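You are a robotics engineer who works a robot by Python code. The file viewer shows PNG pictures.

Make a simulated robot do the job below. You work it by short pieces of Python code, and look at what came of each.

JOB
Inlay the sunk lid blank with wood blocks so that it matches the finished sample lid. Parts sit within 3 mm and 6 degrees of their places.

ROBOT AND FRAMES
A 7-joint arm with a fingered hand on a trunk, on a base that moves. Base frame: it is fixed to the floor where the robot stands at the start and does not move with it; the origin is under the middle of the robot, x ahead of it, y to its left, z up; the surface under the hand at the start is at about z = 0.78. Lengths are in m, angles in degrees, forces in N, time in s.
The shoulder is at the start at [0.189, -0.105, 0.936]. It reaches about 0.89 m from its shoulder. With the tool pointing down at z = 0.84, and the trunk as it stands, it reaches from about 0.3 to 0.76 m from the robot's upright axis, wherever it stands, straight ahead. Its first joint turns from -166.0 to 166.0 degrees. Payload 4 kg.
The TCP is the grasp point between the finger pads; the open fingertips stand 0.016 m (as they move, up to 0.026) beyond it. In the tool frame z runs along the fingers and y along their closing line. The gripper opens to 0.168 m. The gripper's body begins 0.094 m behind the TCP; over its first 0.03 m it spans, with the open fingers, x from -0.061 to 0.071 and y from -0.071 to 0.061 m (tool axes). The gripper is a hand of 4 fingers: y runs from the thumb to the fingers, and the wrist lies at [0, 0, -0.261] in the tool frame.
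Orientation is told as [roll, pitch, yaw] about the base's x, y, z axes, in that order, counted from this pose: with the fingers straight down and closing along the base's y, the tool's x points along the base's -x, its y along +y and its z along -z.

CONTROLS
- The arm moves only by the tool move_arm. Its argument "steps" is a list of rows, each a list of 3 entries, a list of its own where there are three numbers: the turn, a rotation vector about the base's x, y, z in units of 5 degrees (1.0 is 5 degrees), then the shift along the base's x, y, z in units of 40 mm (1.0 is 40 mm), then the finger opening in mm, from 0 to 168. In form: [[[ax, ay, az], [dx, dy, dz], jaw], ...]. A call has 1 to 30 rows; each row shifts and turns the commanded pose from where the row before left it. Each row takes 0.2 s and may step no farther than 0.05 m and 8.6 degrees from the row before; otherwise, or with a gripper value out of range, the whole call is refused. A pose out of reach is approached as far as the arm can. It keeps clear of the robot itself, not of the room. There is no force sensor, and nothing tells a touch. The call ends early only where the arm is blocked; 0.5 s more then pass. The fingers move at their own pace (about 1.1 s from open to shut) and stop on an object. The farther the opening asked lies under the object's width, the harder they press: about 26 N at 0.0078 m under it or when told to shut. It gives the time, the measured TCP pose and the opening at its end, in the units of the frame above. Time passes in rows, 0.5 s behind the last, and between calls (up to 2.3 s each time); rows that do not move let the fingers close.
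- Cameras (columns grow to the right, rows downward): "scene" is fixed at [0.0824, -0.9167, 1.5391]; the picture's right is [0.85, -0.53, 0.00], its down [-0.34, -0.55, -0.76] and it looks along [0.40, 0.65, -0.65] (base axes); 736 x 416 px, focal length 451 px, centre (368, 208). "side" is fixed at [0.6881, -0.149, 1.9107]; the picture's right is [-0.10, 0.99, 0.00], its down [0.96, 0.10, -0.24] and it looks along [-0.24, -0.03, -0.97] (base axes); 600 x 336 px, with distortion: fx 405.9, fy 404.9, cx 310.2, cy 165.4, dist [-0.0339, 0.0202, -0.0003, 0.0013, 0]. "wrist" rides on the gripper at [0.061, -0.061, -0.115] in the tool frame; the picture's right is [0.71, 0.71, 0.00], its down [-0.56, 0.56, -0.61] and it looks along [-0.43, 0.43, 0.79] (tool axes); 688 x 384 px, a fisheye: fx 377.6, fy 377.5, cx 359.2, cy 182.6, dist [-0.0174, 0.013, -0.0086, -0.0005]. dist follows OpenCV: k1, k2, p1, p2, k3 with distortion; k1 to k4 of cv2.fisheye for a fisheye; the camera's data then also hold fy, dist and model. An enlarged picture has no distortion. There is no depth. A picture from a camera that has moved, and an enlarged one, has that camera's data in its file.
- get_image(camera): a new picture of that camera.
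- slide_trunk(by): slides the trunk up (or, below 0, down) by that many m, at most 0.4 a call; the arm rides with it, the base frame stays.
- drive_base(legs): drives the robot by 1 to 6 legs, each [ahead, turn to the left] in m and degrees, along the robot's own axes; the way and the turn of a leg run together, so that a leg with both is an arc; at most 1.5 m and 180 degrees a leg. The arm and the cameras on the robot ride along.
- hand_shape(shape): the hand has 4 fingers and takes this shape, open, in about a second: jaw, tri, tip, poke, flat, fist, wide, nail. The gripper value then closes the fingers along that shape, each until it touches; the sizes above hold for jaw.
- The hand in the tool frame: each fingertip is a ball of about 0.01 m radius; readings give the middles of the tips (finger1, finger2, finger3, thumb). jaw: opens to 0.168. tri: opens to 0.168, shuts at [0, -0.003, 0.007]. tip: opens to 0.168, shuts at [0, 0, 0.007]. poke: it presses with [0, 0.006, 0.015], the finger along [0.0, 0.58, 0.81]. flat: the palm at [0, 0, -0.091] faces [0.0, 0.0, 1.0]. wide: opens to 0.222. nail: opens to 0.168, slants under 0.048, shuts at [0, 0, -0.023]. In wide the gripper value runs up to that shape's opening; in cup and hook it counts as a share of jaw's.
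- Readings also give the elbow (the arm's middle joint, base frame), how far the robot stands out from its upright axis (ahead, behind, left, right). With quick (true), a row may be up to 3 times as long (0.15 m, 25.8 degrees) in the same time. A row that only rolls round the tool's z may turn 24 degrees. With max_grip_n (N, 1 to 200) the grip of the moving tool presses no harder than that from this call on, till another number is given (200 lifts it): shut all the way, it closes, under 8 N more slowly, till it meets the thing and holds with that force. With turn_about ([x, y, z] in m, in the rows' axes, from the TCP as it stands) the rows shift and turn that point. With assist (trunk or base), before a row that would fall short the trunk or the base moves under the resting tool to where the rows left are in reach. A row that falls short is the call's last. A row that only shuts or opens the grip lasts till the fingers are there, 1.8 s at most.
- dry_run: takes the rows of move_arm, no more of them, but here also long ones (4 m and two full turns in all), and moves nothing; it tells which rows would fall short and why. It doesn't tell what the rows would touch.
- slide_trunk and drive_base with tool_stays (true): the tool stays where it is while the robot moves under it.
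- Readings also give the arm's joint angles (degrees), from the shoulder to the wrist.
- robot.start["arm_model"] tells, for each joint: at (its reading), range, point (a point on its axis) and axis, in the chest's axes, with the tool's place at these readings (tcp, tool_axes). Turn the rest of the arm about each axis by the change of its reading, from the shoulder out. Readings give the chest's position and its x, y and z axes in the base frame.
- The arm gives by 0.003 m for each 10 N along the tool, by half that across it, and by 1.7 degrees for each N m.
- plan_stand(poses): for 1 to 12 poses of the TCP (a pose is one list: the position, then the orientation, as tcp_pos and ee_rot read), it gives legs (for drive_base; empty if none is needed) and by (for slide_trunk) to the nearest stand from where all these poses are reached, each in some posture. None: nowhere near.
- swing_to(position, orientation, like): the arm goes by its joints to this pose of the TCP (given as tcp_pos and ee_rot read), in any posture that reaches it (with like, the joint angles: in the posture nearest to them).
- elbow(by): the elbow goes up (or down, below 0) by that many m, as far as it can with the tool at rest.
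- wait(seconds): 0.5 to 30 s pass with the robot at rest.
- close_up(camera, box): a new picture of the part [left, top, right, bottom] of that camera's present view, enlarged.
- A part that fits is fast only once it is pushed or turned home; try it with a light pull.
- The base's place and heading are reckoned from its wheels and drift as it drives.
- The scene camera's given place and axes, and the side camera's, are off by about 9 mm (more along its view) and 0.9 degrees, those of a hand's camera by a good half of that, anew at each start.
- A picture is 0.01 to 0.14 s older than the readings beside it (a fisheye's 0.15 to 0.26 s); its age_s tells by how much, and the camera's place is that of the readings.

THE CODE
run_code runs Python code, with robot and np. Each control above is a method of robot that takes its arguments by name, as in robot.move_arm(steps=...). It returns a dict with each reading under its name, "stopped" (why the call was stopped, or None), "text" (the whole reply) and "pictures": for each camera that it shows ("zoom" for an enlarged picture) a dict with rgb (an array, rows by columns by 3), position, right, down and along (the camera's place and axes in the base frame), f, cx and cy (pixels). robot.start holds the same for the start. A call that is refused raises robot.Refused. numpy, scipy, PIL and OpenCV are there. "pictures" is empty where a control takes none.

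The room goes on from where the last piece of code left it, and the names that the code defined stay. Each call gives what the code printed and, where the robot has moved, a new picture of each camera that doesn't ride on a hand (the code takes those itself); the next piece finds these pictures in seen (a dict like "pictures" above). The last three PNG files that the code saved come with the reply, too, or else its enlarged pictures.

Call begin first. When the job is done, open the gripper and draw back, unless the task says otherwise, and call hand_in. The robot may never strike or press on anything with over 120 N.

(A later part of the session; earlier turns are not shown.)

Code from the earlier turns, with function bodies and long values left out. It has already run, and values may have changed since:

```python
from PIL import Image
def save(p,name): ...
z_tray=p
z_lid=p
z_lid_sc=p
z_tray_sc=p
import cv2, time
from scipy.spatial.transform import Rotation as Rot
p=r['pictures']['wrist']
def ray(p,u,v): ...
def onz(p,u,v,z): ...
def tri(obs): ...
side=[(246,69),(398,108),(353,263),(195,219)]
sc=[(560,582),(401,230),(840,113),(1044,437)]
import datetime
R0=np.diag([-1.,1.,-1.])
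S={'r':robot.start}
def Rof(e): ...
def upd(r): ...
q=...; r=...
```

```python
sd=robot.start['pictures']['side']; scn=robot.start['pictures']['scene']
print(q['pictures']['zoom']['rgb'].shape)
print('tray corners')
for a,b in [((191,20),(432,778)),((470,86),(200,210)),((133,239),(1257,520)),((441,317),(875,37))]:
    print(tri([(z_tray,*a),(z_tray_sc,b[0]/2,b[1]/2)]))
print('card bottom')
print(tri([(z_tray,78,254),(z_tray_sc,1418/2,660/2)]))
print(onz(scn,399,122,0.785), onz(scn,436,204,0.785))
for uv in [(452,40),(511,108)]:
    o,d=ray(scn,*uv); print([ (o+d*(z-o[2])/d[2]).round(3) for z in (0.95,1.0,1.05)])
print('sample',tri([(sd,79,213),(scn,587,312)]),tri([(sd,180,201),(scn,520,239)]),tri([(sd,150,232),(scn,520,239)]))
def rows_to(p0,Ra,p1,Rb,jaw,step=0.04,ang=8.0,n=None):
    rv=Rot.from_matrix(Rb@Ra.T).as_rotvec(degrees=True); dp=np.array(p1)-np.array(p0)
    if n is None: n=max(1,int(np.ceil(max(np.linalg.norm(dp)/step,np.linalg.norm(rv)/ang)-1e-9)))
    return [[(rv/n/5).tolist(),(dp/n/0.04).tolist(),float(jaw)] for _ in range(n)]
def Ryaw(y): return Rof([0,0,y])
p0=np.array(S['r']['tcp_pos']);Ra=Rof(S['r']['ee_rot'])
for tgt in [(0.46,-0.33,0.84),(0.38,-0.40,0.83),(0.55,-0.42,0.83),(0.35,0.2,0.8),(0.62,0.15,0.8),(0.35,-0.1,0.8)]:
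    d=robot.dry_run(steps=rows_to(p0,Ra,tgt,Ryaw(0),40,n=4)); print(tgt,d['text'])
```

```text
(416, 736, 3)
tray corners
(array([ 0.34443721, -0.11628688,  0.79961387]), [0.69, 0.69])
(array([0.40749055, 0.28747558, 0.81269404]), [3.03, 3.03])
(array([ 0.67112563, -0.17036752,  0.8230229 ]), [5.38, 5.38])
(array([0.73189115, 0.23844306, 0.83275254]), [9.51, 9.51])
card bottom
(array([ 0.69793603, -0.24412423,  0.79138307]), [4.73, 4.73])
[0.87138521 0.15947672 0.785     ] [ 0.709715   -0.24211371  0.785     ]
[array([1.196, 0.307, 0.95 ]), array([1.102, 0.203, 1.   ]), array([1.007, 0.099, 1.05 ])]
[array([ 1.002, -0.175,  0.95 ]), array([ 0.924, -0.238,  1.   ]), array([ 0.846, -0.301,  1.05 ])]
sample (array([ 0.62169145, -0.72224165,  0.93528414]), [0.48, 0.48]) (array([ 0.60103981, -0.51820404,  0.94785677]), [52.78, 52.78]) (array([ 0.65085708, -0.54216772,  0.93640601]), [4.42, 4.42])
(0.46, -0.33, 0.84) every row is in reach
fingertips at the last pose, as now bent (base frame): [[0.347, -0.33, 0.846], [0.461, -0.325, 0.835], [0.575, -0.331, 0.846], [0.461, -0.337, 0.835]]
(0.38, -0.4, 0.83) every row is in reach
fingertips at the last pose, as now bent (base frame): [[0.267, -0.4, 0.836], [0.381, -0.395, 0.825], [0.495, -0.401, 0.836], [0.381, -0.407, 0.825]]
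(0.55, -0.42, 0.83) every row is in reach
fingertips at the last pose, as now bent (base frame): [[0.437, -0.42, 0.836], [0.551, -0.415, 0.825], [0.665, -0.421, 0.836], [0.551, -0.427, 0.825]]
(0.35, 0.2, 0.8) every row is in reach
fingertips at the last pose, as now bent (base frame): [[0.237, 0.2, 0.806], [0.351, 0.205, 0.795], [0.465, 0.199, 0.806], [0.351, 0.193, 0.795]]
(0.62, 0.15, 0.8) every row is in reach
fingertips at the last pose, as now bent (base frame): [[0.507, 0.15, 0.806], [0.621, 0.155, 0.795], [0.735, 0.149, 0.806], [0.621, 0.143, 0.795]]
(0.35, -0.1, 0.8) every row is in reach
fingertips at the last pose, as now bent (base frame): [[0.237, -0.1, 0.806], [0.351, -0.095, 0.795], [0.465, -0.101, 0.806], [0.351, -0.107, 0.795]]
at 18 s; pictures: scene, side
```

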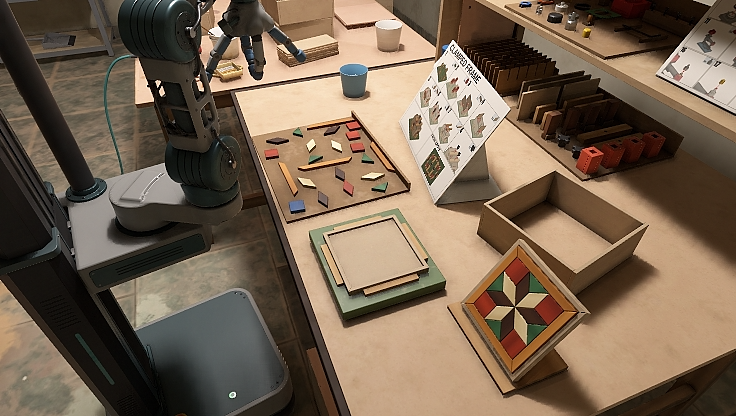

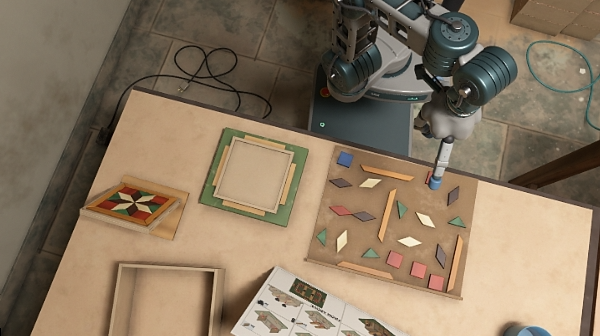

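```python
C={'p':np.array(S['r']['tcp_pos']),'R':Rof(S['r']['ee_rot']),'j':168}
LOG=[]
def mv(p=None,R=None,jaw=None,step=0.04,ang=8.0,n=None,quiet=False,**kw):
    p=C['p'] if p is None else np.array(p,float)
    R=C['R'] if R is None else R
    jaw=C['j'] if jaw is None else jaw
    rows=rows_to(C['p'],C['R'],p,R,jaw,step,ang,n)
    for i in range(0,len(rows),30):
        r=upd(robot.move_arm(steps=rows[i:i+30],**kw))
        if r['stopped']:
            print('STOPPED',r['text']); C['p']=np.array(r['tcp_pos']);C['R']=Rof(r['ee_rot']);C['j']=jaw
            raise RuntimeError('stopped')
    C['p']=p.copy();C['R']=R.copy();C['j']=jaw
    e=np.array(r['tcp_pos'])-p; er=Rot.from_matrix(Rof(r['ee_rot'])@R.T).as_rotvec(degrees=True)
    LOG.append((p.copy(),R.copy(),r))
    if not quiet: print('t',r['time_s'],'tcp',r['tcp_pos'],r['ee_rot'],'err',(e*1000).round(1),er.round(2),'w',r['gripper_width'],'q',r['joint angles'])
    return r
mv(jaw=168,n=6)
mv([0.42,-0.1,1.05],Ryaw(0))
mv([0.46,-0.33,0.95],Ryaw(0))
print(S['r']['text'])
r=robot.wait(seconds=1); print(r['tcp_pos'],r['ee_rot'])
def wimg(box=None):
    if box is None: p=robot.get_image(camera='wrist')['pictures']['wrist']
    else: p=robot.close_up(camera='wrist',box=[int(b) for b in box])['pictures']['zoom']
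    p=dict(p); p['tcp']=np.array(S['r']['tcp_pos']); p['rot']=np.array(S['r']['ee_rot']); p['cp']=C['p'].copy(); p['cR']=C['R'].copy()
    return p
def show(p,name,s=2):
    im=p['rgb'] if isinstance(p,dict) else p
    Image.fromarray(im).resize((int(im.shape[1]*s),int(im.shape[0]*s)),Image.LANCZOS).save(name)
w=wimg(); show(w,'a.png')
w2=wimg([180,0,540,300]); print(w2['rgb'].shape,{k:v for k,v in w2.items() if k!='rgb'}); show(w2,'b.png',1.5)
```

```text
t 19.4 tcp [0.3773, 0.0829, 1.0876] [-0.1, 0.0, 0.1] err [0. 0. 0.] [0. 0. 0.] w 0.1679 q [39.0, -83.7, -11.0, 94.4, 0.0, 96.6, -45.3]
t 21.0 tcp [0.4204, -0.0979, 1.0475] [0.1, 0.1, -0.1] err [ 0.4  2.1 -2.5] [ 0.1  0.1 -0.1] w 0.1679 q [59.6, -67.3, -9.4, 101.1, -5.4, 88.3, -76.9]
t 22.8 tcp [0.4574, -0.3298, 0.9492] [0.0, 0.0, 0.0] err [-2.6  0.2 -0.8] [0. 0. 0.] w 0.1679 q [72.3, -45.8, 15.4, 91.7, -0.4, 73.1, -116.2]
time_s: 22.8
tcp_pos: [0.4574, -0.3298, 0.9492]
ee_rot: [0.0, 0.0, 0.0]
gripper_width: 0.1679
shape: tip
fingertips: [[0.1234, -0.0004, -0.0128], [0.0004, 0.0942, 0.0067], [-0.1236, 0.0004, -0.0118], [0.0006, -0.0946, 0.0073]]
joint angles: [72.3, -45.8, 15.4, 91.7, -0.4, 73.1, -116.2]
elbow: [0.2047, -0.2048, 1.2615]
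joints allow a turn about the tool's z of: [300.0, -60.0]
trunk travel left (down, up): [-0.5, 0.09]
robot x, y, heading: [-0.0009, 0.0004, -0.1]
stands out: [0.595, 0.255, 0.267, 0.436]
chest position: [-0.0004, -0.0006, 1.0155]
chest axes: [[1.0, 0.0, 0.0002], [0.0, 1.0, -0.0002], [-0.0002, 0.0002, 1.0]]
[0.4576, -0.33, 0.9489] [0.0, 0.0, 0.0]
(688, 688, 3) {'position': array([ 0.3974, -0.3902,  1.0653]), 'right': array([-7.070e-01,  7.072e-01,  4.000e-04]), 'down': array([0.5578, 0.5574, 0.615 ]), 'along': array([ 0.4347,  0.4351, -0.7885]), 'f': 602.0, 'cx': 342.0, 'cy': 412.6, 'age_s': 0.231, 'tcp': array([ 0.4574, -0.3298,  0.9492]), 'rot': array([0., 0., 0.]), 'cp': array([ 0.46, -0.33,  0.95]), 'cR': array([[-1.,  0.,  0.],
       [ 0.,  1.,  0.],
       [ 0.,  0., -1.]])}
at 24 s; pictures: scene, side, a.png, b.png
```

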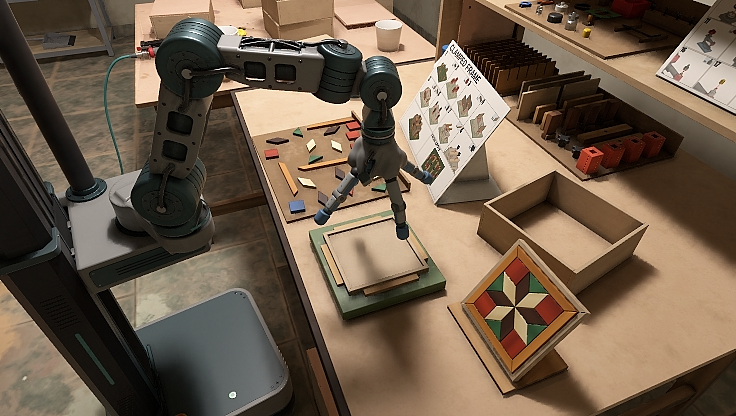

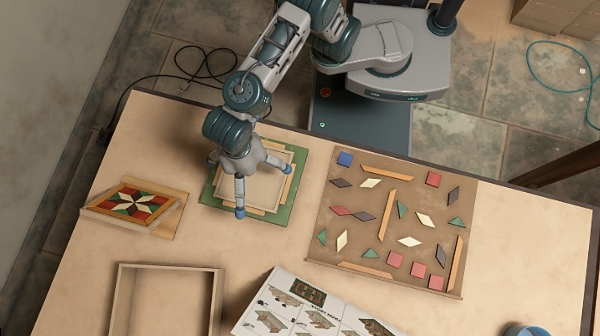

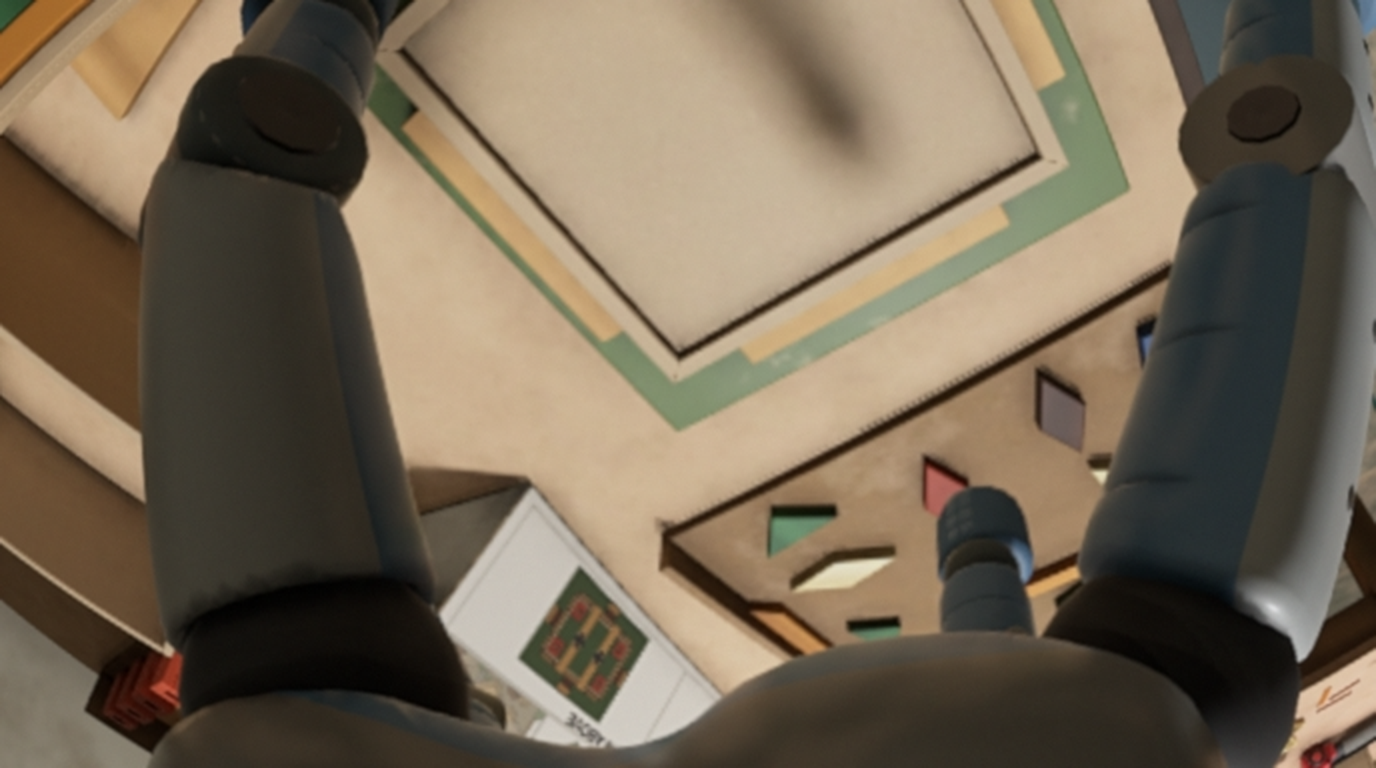

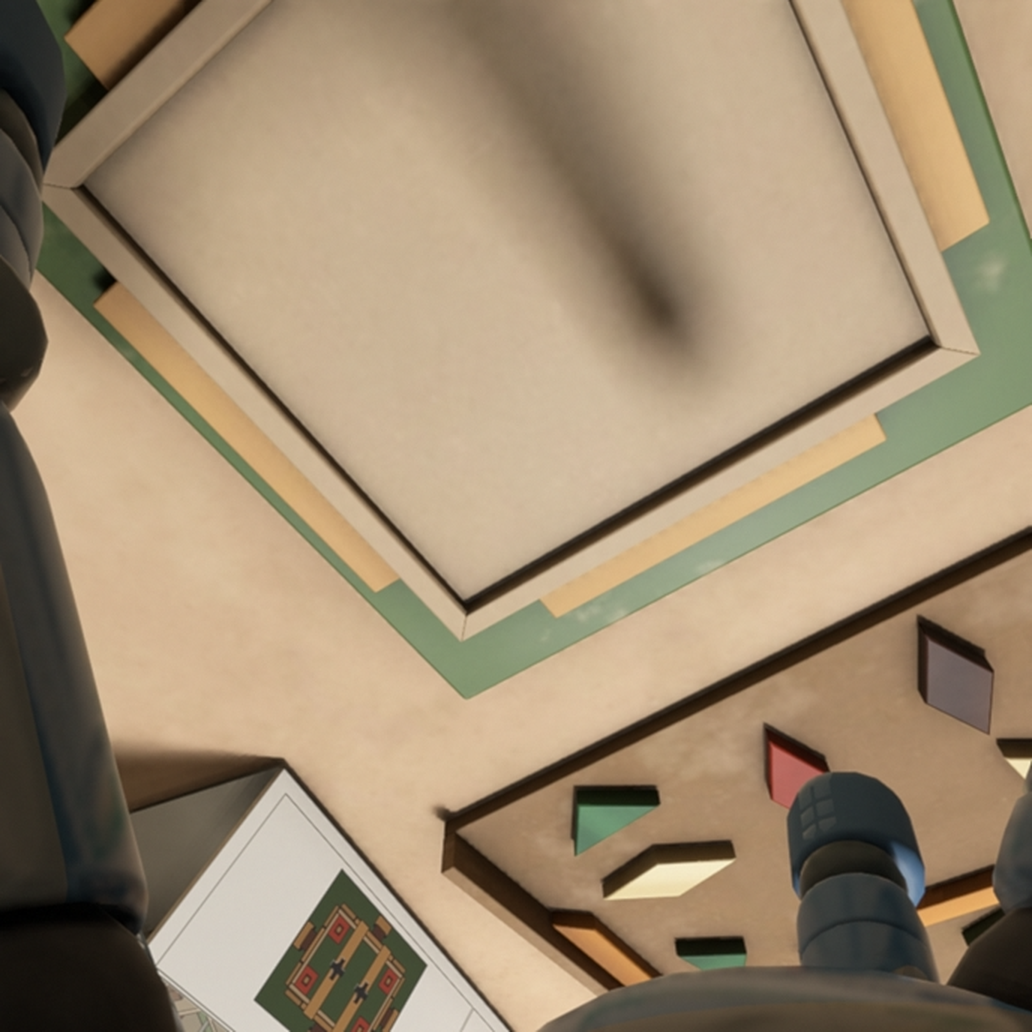

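```python
import pickle
ALONG=np.array([-0.4347,0.4351,0.7885])
def mvy(p,yaw,jaw=None,step=0.04,ang=8.0,quiet=False,**kw):
    # move with continuous yaw tracking (vertical tool)
    y0=C.get('yaw',0.0); p0=C['p'].copy(); p=np.array(p,float)
    k=max(1,int(np.ceil(abs(yaw-y0)/150)))
    for i in range(1,k+1):
        r=mv(p0+(p-p0)*i/k,Ryaw(y0+(yaw-y0)*i/k),jaw,step,ang,quiet=quiet,**kw); C['yaw']=y0+(yaw-y0)*i/k
    return r
C['yaw']=0.0
def settle(t=0.5):
    return upd(robot.wait(seconds=t))
def look(P,yaw,d,**kw):
    p=np.array(P)-d*(Ryaw(yaw)@ALONG)
    mvy(p,yaw,**kw); settle()
LIDC=np.array([0.459,-0.329,0.826])
V=[]
for yaw,d in [(0,0.16),(-45,0.16),(-90,0.16),(-135,0.16),(-180,0.16),(-225,0.16)]:
    look(LIDC,yaw,d); w=wimg([200,20,530,330]); V.append(w)
def mosaic(ims,nc,s=1.0):
    ims=[i['rgb'] if isinstance(i,dict) else i for i in ims]
    h=max(i.shape[0] for i in ims);w=max(i.shape[1] for i in ims); nr=(len(ims)+nc-1)//nc
    M=np.zeros((nr*h,nc*w,3),np.uint8)
    for k,i in enumerate(ims): M[(k//nc)*h:(k//nc)*h+i.shape[0],(k%nc)*w:(k%nc)*w+i.shape[1]]=i
    return cv2.resize(M,None,fx=s,fy=s,interpolation=cv2.INTER_AREA)
Image.fromarray(mosaic(V,3,0.75)).save('a.png')
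for w in V:
    R=Rof(w['rot']); print(R.T@(w['position']-w['tcp']),R.T@w['along'],R.T@w['right'])
```

```text
t 24.9 tcp [0.387, -0.4003, 0.9529] [0.1, -0.1, 0.1] err [-2.4 -1.7  0.7] [ 0.1 -0.1  0.1] w 0.1679 q [80.5, -42.2, 13.7, 93.4, -0.3, 72.9, -128.0]
t 27.0 tcp [0.3619, -0.3301, 0.9512] [-0.2, -0.2, -45.2] err [ 1.3 -1.1 -1. ] [-0.28  0.   -0.2 ] w 0.1679 q [77.4, -45.3, -0.6, 111.0, 0.6, 69.4, -77.5]
t 29.2 tcp [0.3901, -0.2613, 0.9523] [0.1, 0.0, -90.4] err [ 0.7 -1.9  0.1] [-0.  -0.1 -0.4] w 0.1679 q [66.9, -44.7, -6.7, 117.2, -0.3, 69.4, -21.5]
t 31.4 tcp [0.4587, -0.232, 0.9529] [-0.1, 0.0, -135.1] err [-0.3 -1.4  0.7] [ 0.07  0.07 -0.1 ] w 0.1679 q [52.6, -34.2, -0.3, 110.2, -0.2, 70.3, 26.8]
t 33.5 tcp [0.5283, -0.2604, 0.9544] [0.1, -0.1, 179.9] err [-0.3 -1.   2.2] [-0.1  0.1 -0.1] w 0.1679 q [42.9, -19.9, 12.9, 94.1, 0.1, 73.2, 67.2]
t 35.7 tcp [0.557, -0.3305, 0.9534] [0.0, 0.0, 134.7] err [-0.4 -1.5  1.2] [ 0.   0.  -0.3] w 0.1679 q [39.7, -8.5, 25.6, 76.3, 0.0, 78.2, 104.1]
[ 0.0602 -0.0594 -0.1146] [-0.4336  0.4356  0.7889] [ 7.081e-01  7.062e-01 -7.000e-04]
[ 0.06018758 -0.06228997 -0.11699669] [-0.43493668  0.43437412  0.78880339] [7.07192823e-01 7.07036058e-01 5.31709716e-04]
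[ 0.06238473 -0.06112641 -0.1167913 ] [-0.43359542  0.43676907  0.78824443] [ 0.70731694  0.70690624 -0.0027655 ]
[ 0.06151781 -0.0607283  -0.11579419] [-0.43531967  0.43310556  0.78924529] [7.05485695e-01 7.08726539e-01 1.63039715e-04]
[ 0.0621 -0.0618 -0.1157] [-0.4372  0.4339  0.7878] [0.7051 0.7091 0.0008]
[ 0.06108035 -0.06229686 -0.11649357] [-0.43459066  0.4349713   0.7886427 ] [7.07598428e-01 7.06621008e-01 2.34991967e-04]
at 36 s; pictures: scene, side, a.png
```

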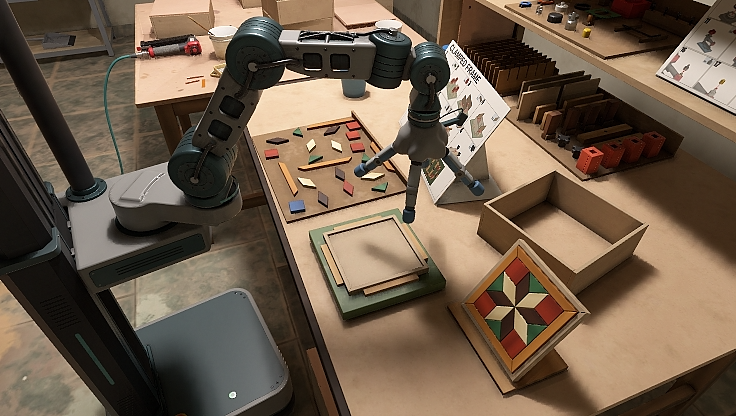

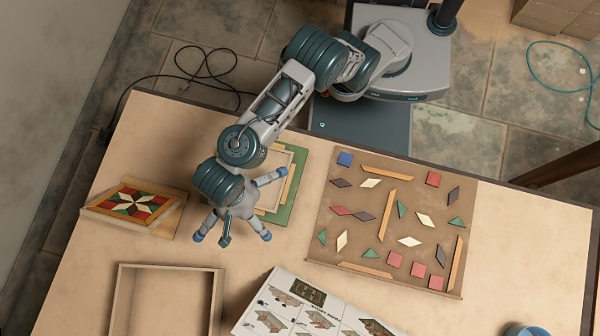

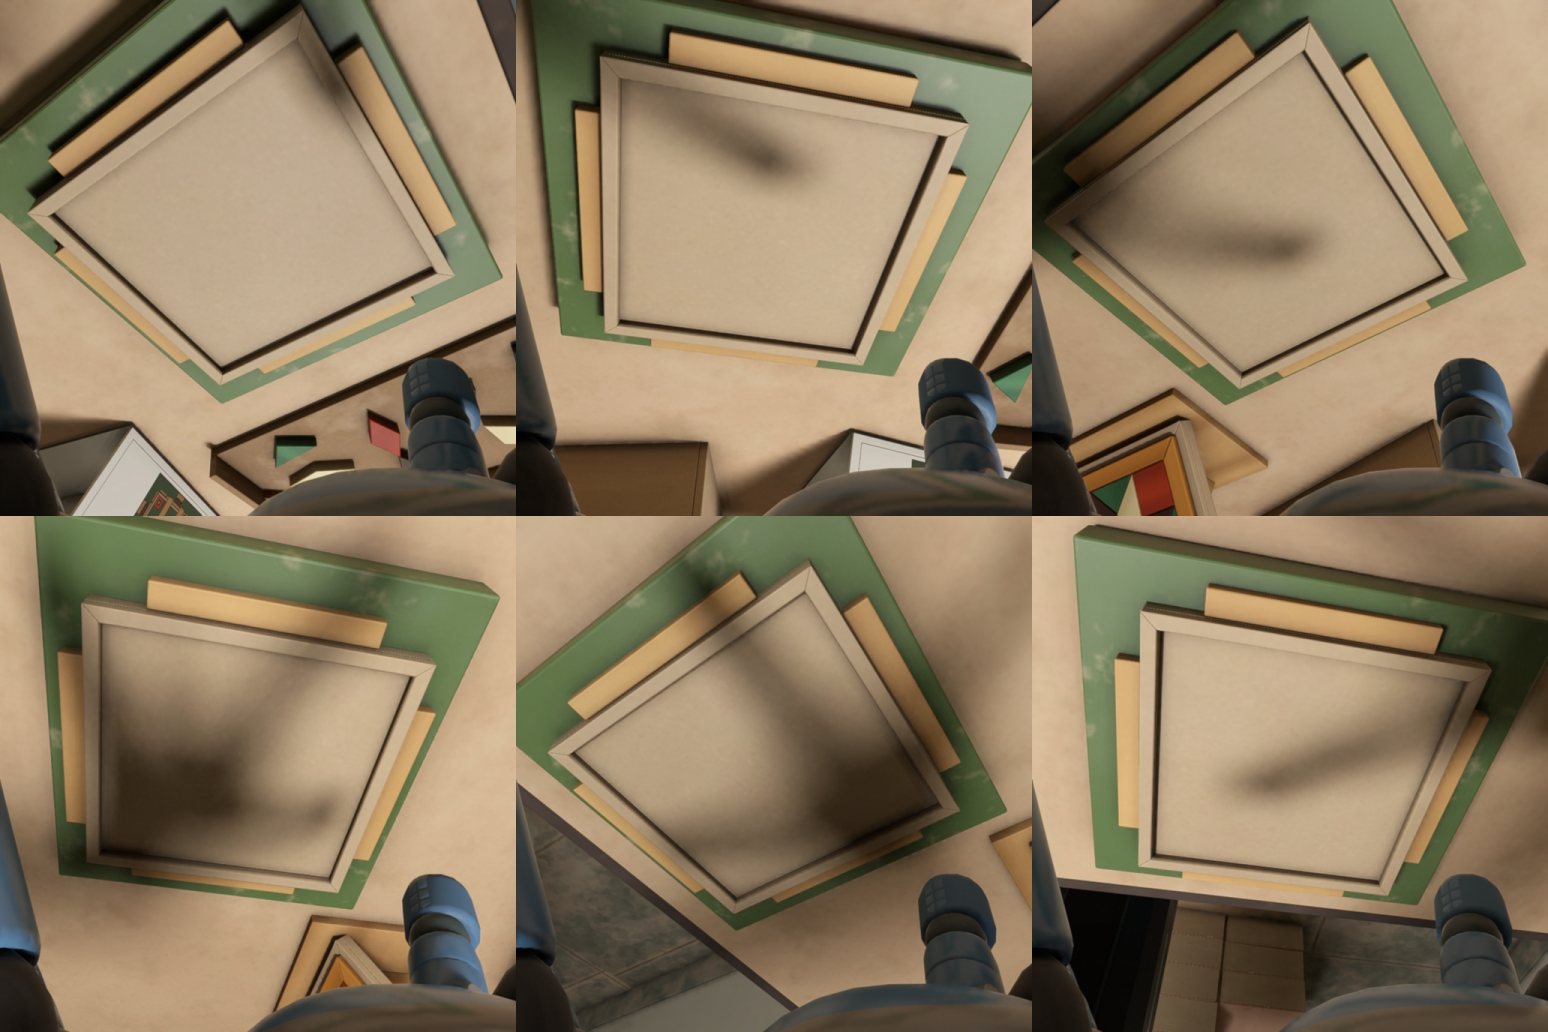

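```python
from scipy.optimize import least_squares
from scipy.ndimage import map_coordinates, gaussian_filter
for w in V:
    R=w['cR']; print((R.T@(w['position']-w['cp'])).round(4),(R.T@w['along']).round(4),(R.T@w['right']).round(4), ((w['position']-w['cp'])-R@np.array([0.061,-0.061,-0.116])).round(4))
def orth(M):
    U,_,Vt=np.linalg.svd(M); return U@Vt
def cam0(w): return np.array(w['position'],float),orth(np.stack([w['right'],w['down'],w['along']],1))
def camhe(w,he):
    o,Rc=cam0(w); return o+Rc@he[:3],Rc@Rot.from_rotvec(he[3:6]).as_matrix()
def proj(w,cam,X):
    o,Rc=cam; Y=(np.atleast_2d(X)-o)@Rc
    return np.stack([w['f']*Y[:,0]/Y[:,2]+w['cx'],w['f']*Y[:,1]/Y[:,2]+w['cy']],1)
def rz(a):
    a=np.radians(a);c,s=np.cos(a),np.sin(a);return np.array([[c,-s,0],[s,c,0],[0,0,1.]])
SQ=np.array([[1,1],[-1,1],[-1,-1],[1,-1.]])
def sq3(c,th,h,z): return np.c_[SQ*h,np.full(4,z)]@rz(th).T+np.array(c)
clk=[[(28,214),(302,10),(455,275),(222,385)],[(85,57),(452,123),(344,365),(88,333)],[(13,222),(276,22),(434,281),(209,388)],[(82,87),(436,149),(335,376),(86,347)],[(33,237),(294,49),(443,296),(220,397)],[(109,95),(459,151),(354,379),(106,352)]]
obs=[]
for w,c in zip(V,clk):
    c=np.array(c)/0.75; P=proj(w,cam0(w),sq3(LIDC,-10,0.09,0))
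    obs.append(np.array([c[np.argmin(np.linalg.norm(c-p,axis=1))] for p in P]))
def res(x):
    return np.concatenate([(proj(w,camhe(w,x[:6]),sq3(x[6:9],x[9],x[10],0))-o).ravel() for w,o in zip(V,obs)]+[x[:3]/0.005,x[3:6]/0.01])
s=least_squares(res,np.r_[np.zeros(6),LIDC,-10,0.09],x_scale='jac'); x0=s.x; print(x0.round(4), np.std(s.fun)); print(s.fun[:48].reshape(6,8).round(1))
```

```text
[ 0.0626 -0.0609 -0.1154] [-0.4336  0.4356  0.7889] [ 7.081e-01  7.062e-01 -7.000e-04] [-0.0016  0.0001 -0.0006]
[ 0.058  -0.0622 -0.1161] [-0.4348  0.4345  0.7888] [0.7097 0.7046 0.003 ] [ 0.0013 -0.003   0.0001]
[ 0.0604 -0.06   -0.117 ] [-0.4345  0.4345  0.789 ] [ 0.7036  0.7106 -0.004 ] [ 0.001  -0.0006  0.001 ]
[ 0.0603 -0.0601 -0.1166] [-0.4338  0.4332  0.79  ] [0.708  0.7063 0.0014] [ 0.0001 -0.0011  0.0006]
[ 0.0619 -0.0607 -0.1175] [-0.4372  0.4339  0.7878] [0.7051 0.7091 0.0008] [ 0.0009 -0.0003  0.0015]
[ 0.0618 -0.0607 -0.1178] [-0.4347  0.4335  0.7894] [ 0.7051  0.7091 -0.001 ] [ 0.0003 -0.0007  0.0018]
[-5.00000e-04 -5.80000e-03 -8.30000e-03  4.80000e-03 -2.50000e-03
  7.10000e-03  4.50500e-01 -3.34900e-01  8.02800e-01 -1.04075e+01
  9.76000e-02] 1.8139810006075348
[[-4.2  0.2 -2.2 -0.6 -1.1 -1.2 -2.9 -1.7]
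 [ 4.4 -0.5  1.8  1.1  3.  -0.1  3.  -0.9]
 [ 1.  -2.5  0.1  0.6 -1.6 -0.3 -2.8  1.3]
 [ 0.2  0.2 -0.6  0.9  1.   0.4  4.3  1.9]
 [-1.1  2.  -1.2  0.6 -2.7  1.2 -0.2 -2.9]
 [ 0.3 -0.5  1.3 -2.8  2.  -0.5 -1.3  3. ]]
at 36 s; pictures: none, as the robot has not moved
```

```python
for yaw,d,off in [(-225,0.28,(0,0)),(-180,0.28,(0,0)),(-135,0.28,(0,0)),(-135,0.10,(0,0)),(-90,0.10,(0,0)),(-90,0.24,(0.03,0)),(-90,0.24,(0.06,-0.06)),(-45,0.24,(0.05,0.04)),(-45,0.10,(0,0)),(0,0.10,(0,0)),(0,0.24,(0.06,0.04))]:
    look(LIDC+np.array([off[0],off[1],0]),yaw,d,quiet=True)
    w=wimg([190,10,540,340]); V.append(w); print(yaw,d,S['r']['tcp_pos'],(np.array(S['r']['tcp_pos'])-C['p']).round(4),S['r']['joint angles'],S['r']['chest position'])
Image.fromarray(mosaic(V[6:],4,0.55)).save('a.png')
```

```text
-225 0.28 [0.6157, -0.3307, 1.0272] [-0.0155 -0.0018 -0.0196] [31.1, -0.5, 49.0, 21.8, 0.0, 109.1, 104.6] [-0.0001, -0.0009, 1.0152]
-180 0.28 [0.5655, -0.2072, 1.0276] [-0.0152 -0.     -0.0192] [53.5, -41.4, 21.4, 67.7, -11.5, 91.0, 89.3] [-0.0002, -0.0009, 1.0159]
-135 0.28 [0.4435, -0.159, 1.0291] [-0.0154 -0.0022 -0.0177] [91.8, -85.8, 18.6, 71.3, -40.6, 90.1, 79.5] [-0.0003, -0.0008, 1.0159]
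-135 0.1 [0.4433, -0.2708, 0.8864] [-0.0157 -0.0033 -0.0184] [124.1, -100.8, 58.9, 31.0, -62.0, 90.1, 83.7] [0.0005, -0.0009, 1.0067]
-90 0.1 [0.3995, -0.2864, 0.8849] [-0.016  -0.0009 -0.0199] [132.5, -103.6, 62.2, 27.5, -79.2, 89.8, 50.6] [-0.0012, -0.0017, 1.0196]
-90 0.24 [0.3684, -0.2272, 0.9957] [-0.0162 -0.0025 -0.0195] [126.3, -103.8, 32.2, 57.5, -68.0, 89.8, 45.7] [-0.0004, -0.0001, 1.0155]
-90 0.24 [0.3988, -0.2865, 0.9948] [-0.0158 -0.0018 -0.0204] [110.8, -83.5, 31.5, 58.5, -62.4, 90.1, 35.3] [-0.0004, -0.0002, 1.0155]
-45 0.24 [0.3468, -0.2911, 0.9952] [-0.0146 -0.002  -0.02  ] [121.4, -89.2, 30.1, 59.9, -73.9, 89.9, -3.2] [-0.0005, -0.0002, 1.0133]
-45 0.1 [0.3799, -0.3293, 0.8859] [-0.0176 -0.0003 -0.0189] [131.3, -96.9, 60.1, 29.8, -80.0, 89.9, 0.7] [0.0001, 0.0003, 1.0101]
0 0.1 [0.399, -0.3731, 0.8876] [-0.0165 -0.0006 -0.0172] [122.6, -85.6, 62.1, 27.8, -72.8, 89.9, -54.2] [-0.0, 0.0001, 1.0212]
0 0.24 [0.4013, -0.3915, 0.9992] [-0.0134  0.0019 -0.016 ] [97.3, -56.4, 32.4, 57.6, -58.7, 89.9, -72.1] [-0.0, 0.0001, 1.0212]
at 58 s; pictures: scene, side, a.png
```

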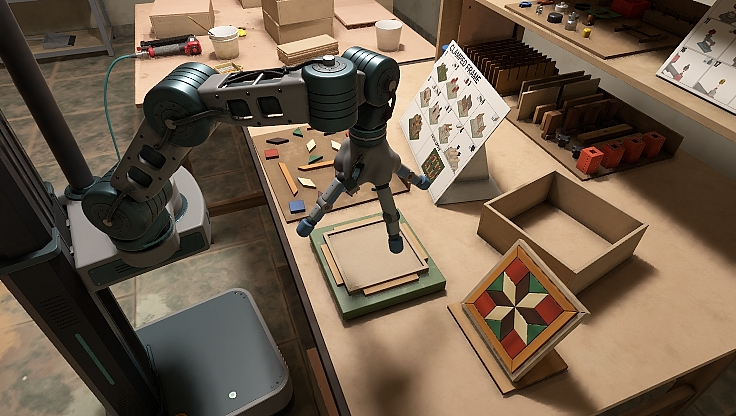

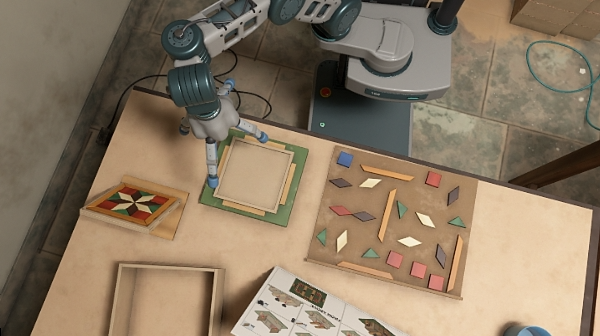

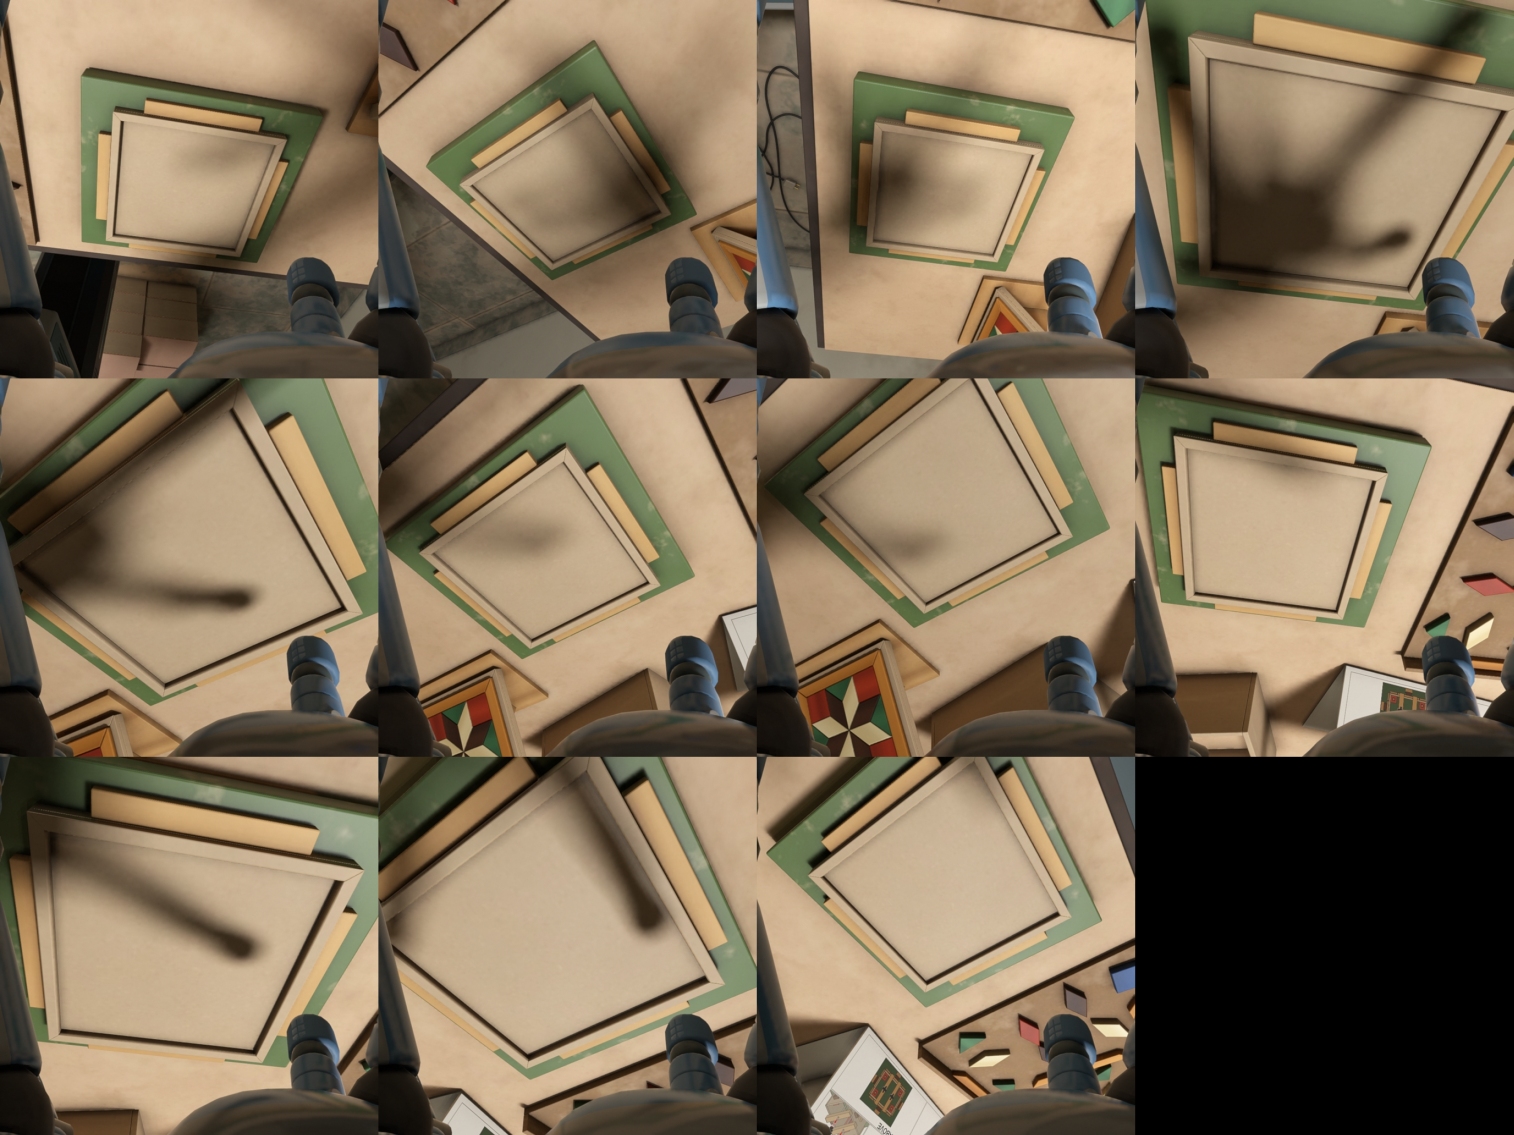

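```python
def prep(w,sig=1.0):
    if 'g' not in w or w.get('gs')!=sig:
        im=w['rgb'].astype(np.float32); im=np.sqrt(im+4)*16
        w['g']=np.stack([gaussian_filter(im[...,c],sig) for c in range(3)],-1); w['gs']=sig
    return w['g']
def find_edges(w,cam,A,B,rad,n=25,t0=0.06,t1=0.94,minmag=3.0,sign=0,mask=None,near=0.0):
    """edge points near the projected 3D segment AB -> (t, uv, normal, magnitude). sign: +1 brighter toward +normal"""
    g=prep(w); t=np.linspace(t0,t1,n); X=A+(B-A)*t[:,None]
    P=proj(w,cam,X); d=P[-1]-P[0]; L=np.linalg.norm(d)
    if L<3: return None
    d/=L; nr=np.array([-d[1],d[0]]); s=np.arange(-rad-1,rad+1.01,0.5)
    H,W=g.shape[:2]; ok=(P[:,0]>rad+3)&(P[:,0]<W-rad-4)&(P[:,1]>rad+3)&(P[:,1]<H-rad-4)
    if mask is not None: ok&=map_coordinates(mask.astype(np.uint8),[P[:,1],P[:,0]],order=0,mode='nearest')>0
    Q=P[:,None,None,:]+s[None,:,None,None]*nr+np.array([-1.5,0,1.5])[None,None,:,None]*d-0.5*0
    pr=np.stack([map_coordinates(g[...,c],[Q[...,1],Q[...,0]],order=1,mode='nearest').mean(2) for c in range(3)],-1)
    dg=(pr[:,2:]-pr[:,:-2]); s2=s[1:-1]
    mag=np.linalg.norm(dg,axis=2)/np.sqrt(3)
    if sign: mag=mag*(np.sign(dg.sum(2))==sign)
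    sc=mag*np.exp(-near*(s2/rad)**2)
    pk=np.zeros_like(mag,bool); pk[:,1:-1]=(mag[:,1:-1]>=mag[:,:-2])&(mag[:,1:-1]>mag[:,2:])
    k=np.argmax(sc*pk,1); k=np.clip(k,1,len(s2)-2); i=np.arange(n)
    a,b,c=mag[i,k-1],mag[i,k],mag[i,k+1]; den=a-2*b+c
    ok&=pk[i,k]&(b>minmag)&(den<0)
    off=s2[k]+0.5*np.where(den<0,0.5*(a-c)/np.where(den<0,den,-1),0)
    return t[ok],(P+off[:,None]*nr)[ok],nr,b[ok]
clk2={6:[(114,113),(284,139),(243,256),(106,241)],7:[(459,187),(594,97),(671,212),(548,268)],8:[(875,122),(1043,148),(1002,261),(867,247)],
9:[(1189,35),None,(1420,300),(1196,276)],10:[(245,390),(362,612),(162,696),None],11:[(419,553),(566,449),(660,585),(531,648)],12:[(805,495),None,(1072,537),(925,613)],13:[(1173,437),(1388,473),(1345,619),(1185,600)],14:[(28,811),(363,870),(263,1062),(47,1041)],15:[None,None,(723,984),(528,1066)],16:[(809,879),None,(1071,917),(926,991)]}
OBS=[(k,j,obs[k][j]) for k in range(6) for j in range(4)]
for k,c in clk2.items():
    w=V[k]; P=proj(w,cam0(w),sq3(LIDC,-10,0.09,0)); m=k-6
    for a in c:
        if a is None: continue
        uv=np.array(a)/0.55-np.array([m%4,m//4])*688
        OBS.append((k,int(np.argmin(np.linalg.norm(P-uv,axis=1))),uv))
def res(x):
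    X=sq3(x[6:9],x[9],x[10],0); cams=[camhe(w,x[:6]) for w in V]
    return np.concatenate([proj(V[k],cams[k],X[j])[0]-uv for k,j,uv in OBS]+[x[:3]/0.005,x[3:6]/0.01])
s=least_squares(res,np.r_[np.zeros(6),LIDC,-10,0.09],x_scale='jac',loss='soft_l1',f_scale=3); x0=s.x; np.set_printoptions(suppress=True,linewidth=200); print(x0.round(4), np.std(s.fun))
cov=np.linalg.inv(s.jac.T@s.jac)*4; print(np.sqrt(np.diag(cov)).round(4))
```

```text
[-0.0036  0.0052 -0.0013 -0.0008  0.0072 -0.0036  0.4515 -0.3343  0.8253 -9.5944  0.0903] 3.3033717260291087
[0.001  0.0063 0.0081 0.0022 0.0032 0.0055 0.0002 0.0002 0.0102 0.3544 0.0005]
at 58 s; pictures: none, as the robot has not moved
```

```python
def lid_edges(d):
    # lid frame: origin centre of rim top. d: ho,hi,depth,hg,zg
    E=[]
    for name,h,z in (('out',d[0],0),('in',d[1],0),('floor',d[1],-d[2]),('board',d[3],-d[4])):
        X=np.c_[SQ*h,np.full(4,z)]
        for j in range(4): E.append((name,X[j],X[(j+1)%4]))
    return E
def pcam(cam,x): return cam[0]+cam[1]@x[:3],cam[1]@Rot.from_rotvec(x[3:6]).as_matrix()
def to_lid(cam,c,th): return rz(th).T@(cam[0]-c),rz(th).T@cam[1]
def draw(w,cam,E,s=2,col=(255,0,255)):
    im=cv2.resize(w['rgb'],None,fx=s,fy=s,interpolation=cv2.INTER_CUBIC)
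    for e in E:
        A,B=e[-2],e[-1]
        P=(proj(w,cam,np.array([A,B]))+0.5)*s-0.5
        if np.abs(P).max()<1e4: cv2.line(im,tuple(np.round(P[0]*16).astype(int)),tuple(np.round(P[1]*16).astype(int)),col,1,cv2.LINE_AA,4)
    return im
cams=[]
for k,w in enumerate(V):
    cam=to_lid(camhe(w,x0[:6]),x0[6:9],x0[9]); X=np.c_[SQ*x0[10],np.zeros(4)]
    ob=[(j,uv) for kk,j,uv in OBS if kk==k]
    f=lambda x:np.concatenate([proj(w,pcam(cam,x),X[j])[0]-uv for j,uv in ob]+[x[:3]/0.002,x[3:]/0.004])
    cams.append(pcam(cam,least_squares(f,np.zeros(6),x_scale='jac').x))
D=np.array([0.0903,0.0823,0.005,0.125,0.011])
Image.fromarray(mosaic([draw(V[k],cams[k],lid_edges(D),1.2) for k in (1,5,13,2)],2)).save('a.png')
```

```text
at 58 s; pictures: a.png
```

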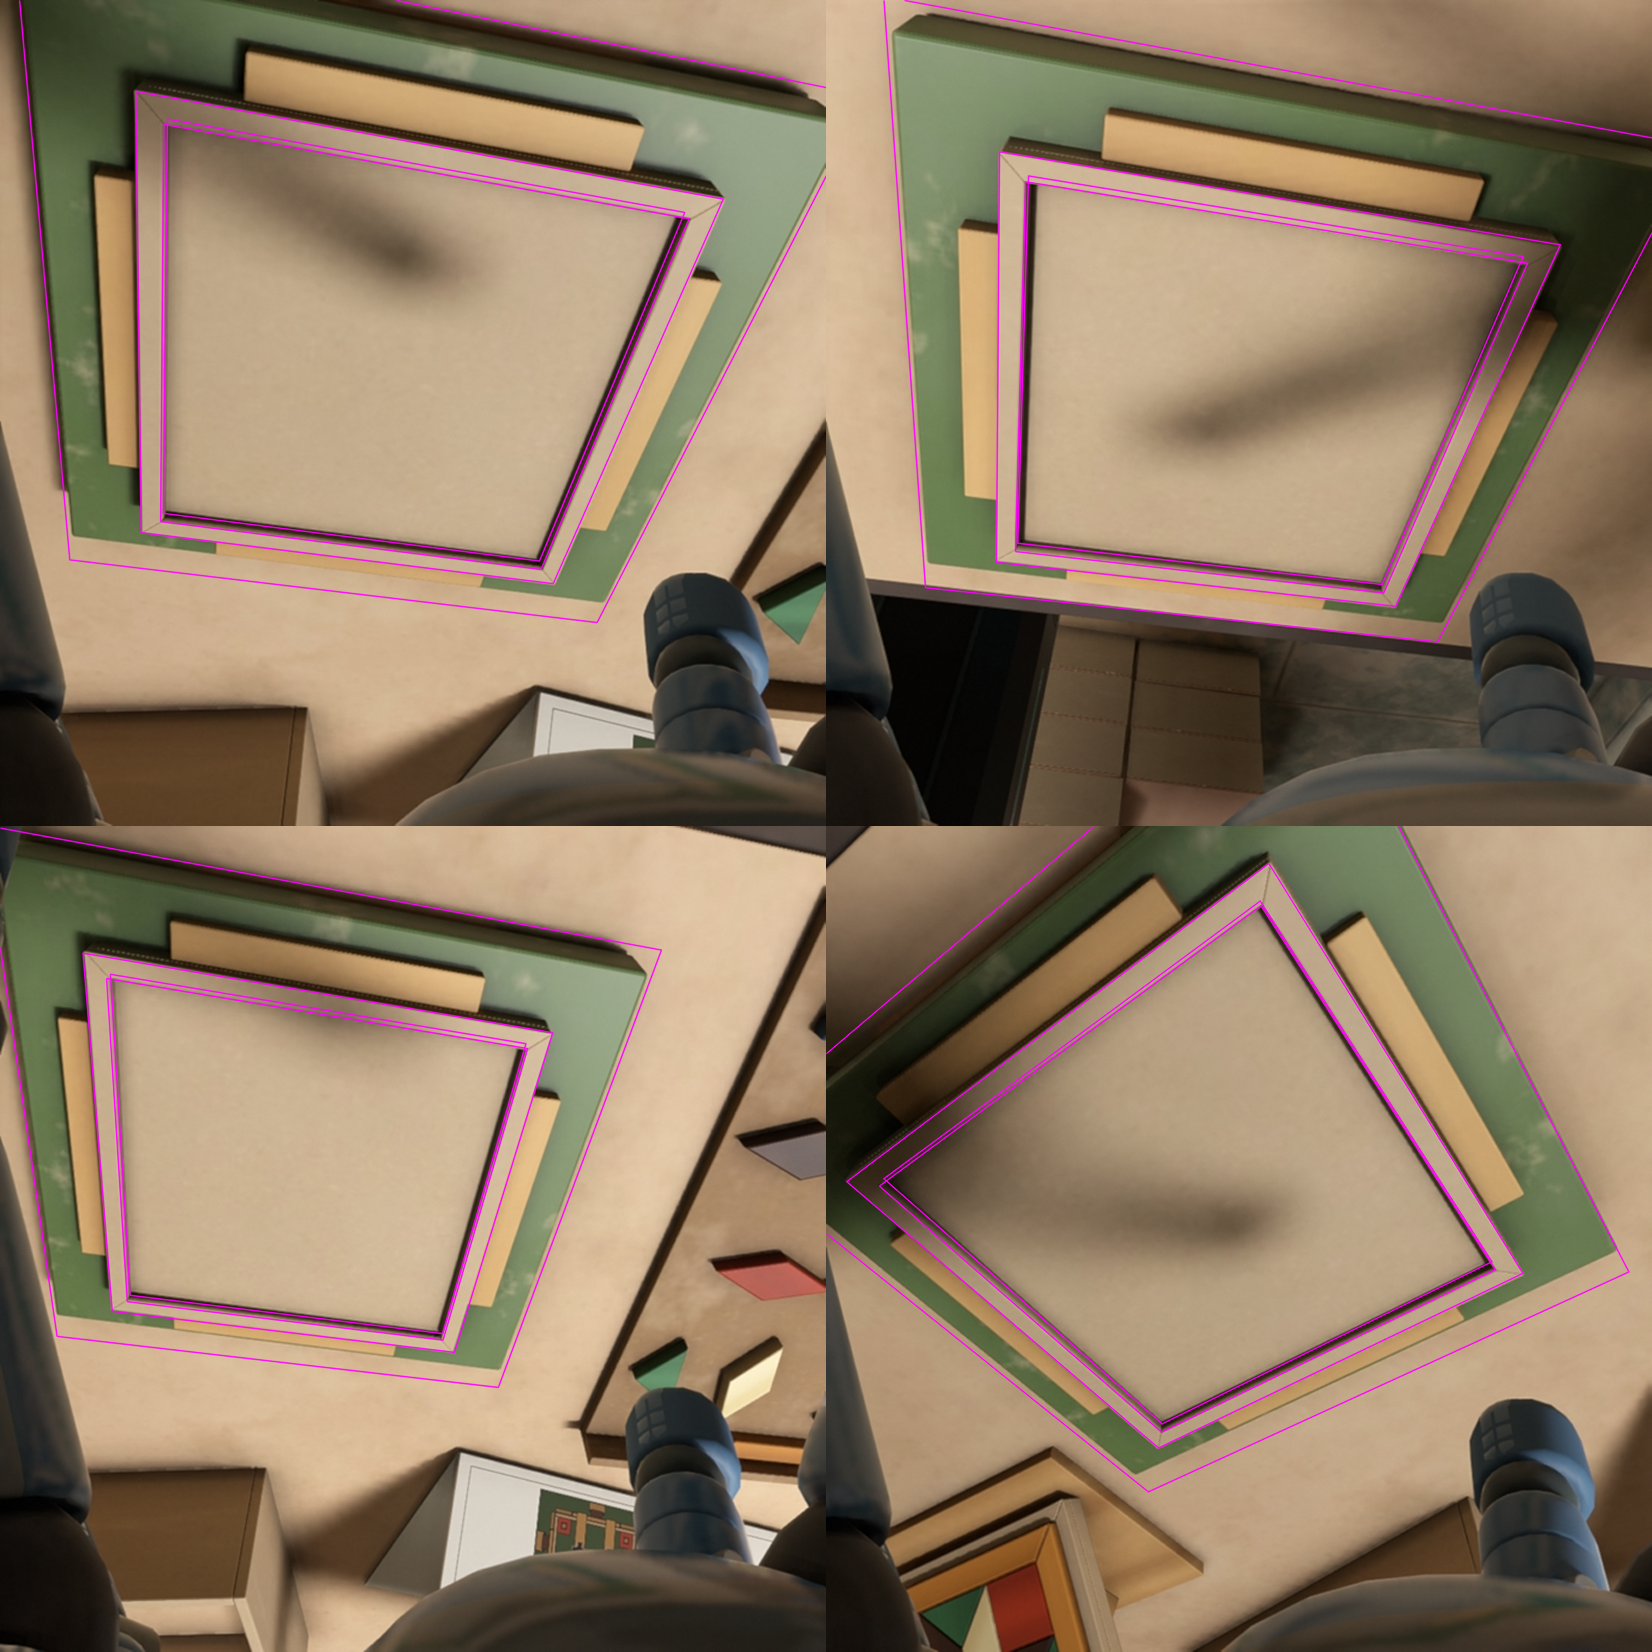

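```python
def rect(w,cam,z,cx=0,cy=0,half=0.14,res=0.0004):
    # top-down: image right=+x, up=+y of the camera's reference frame
    n=int(round(2*half/res)); xs=cx+(np.arange(n)-n/2+0.5)*res; ys=cy-(np.arange(n)-n/2+0.5)*res
    X,Y=np.meshgrid(xs,ys); P=proj(w,cam,np.stack([X.ravel(),Y.ravel(),np.full(n*n,z)],1)).reshape(n,n,2).astype(np.float32)
    return cv2.remap(w['rgb'],P[...,0],P[...,1],cv2.INTER_CUBIC)
Image.fromarray(mosaic([rect(V[k],cams[k],-0.011) for k in (6,13,11,8)],2)).save('a.png')
```

```text
at 58 s; pictures: a.png
```

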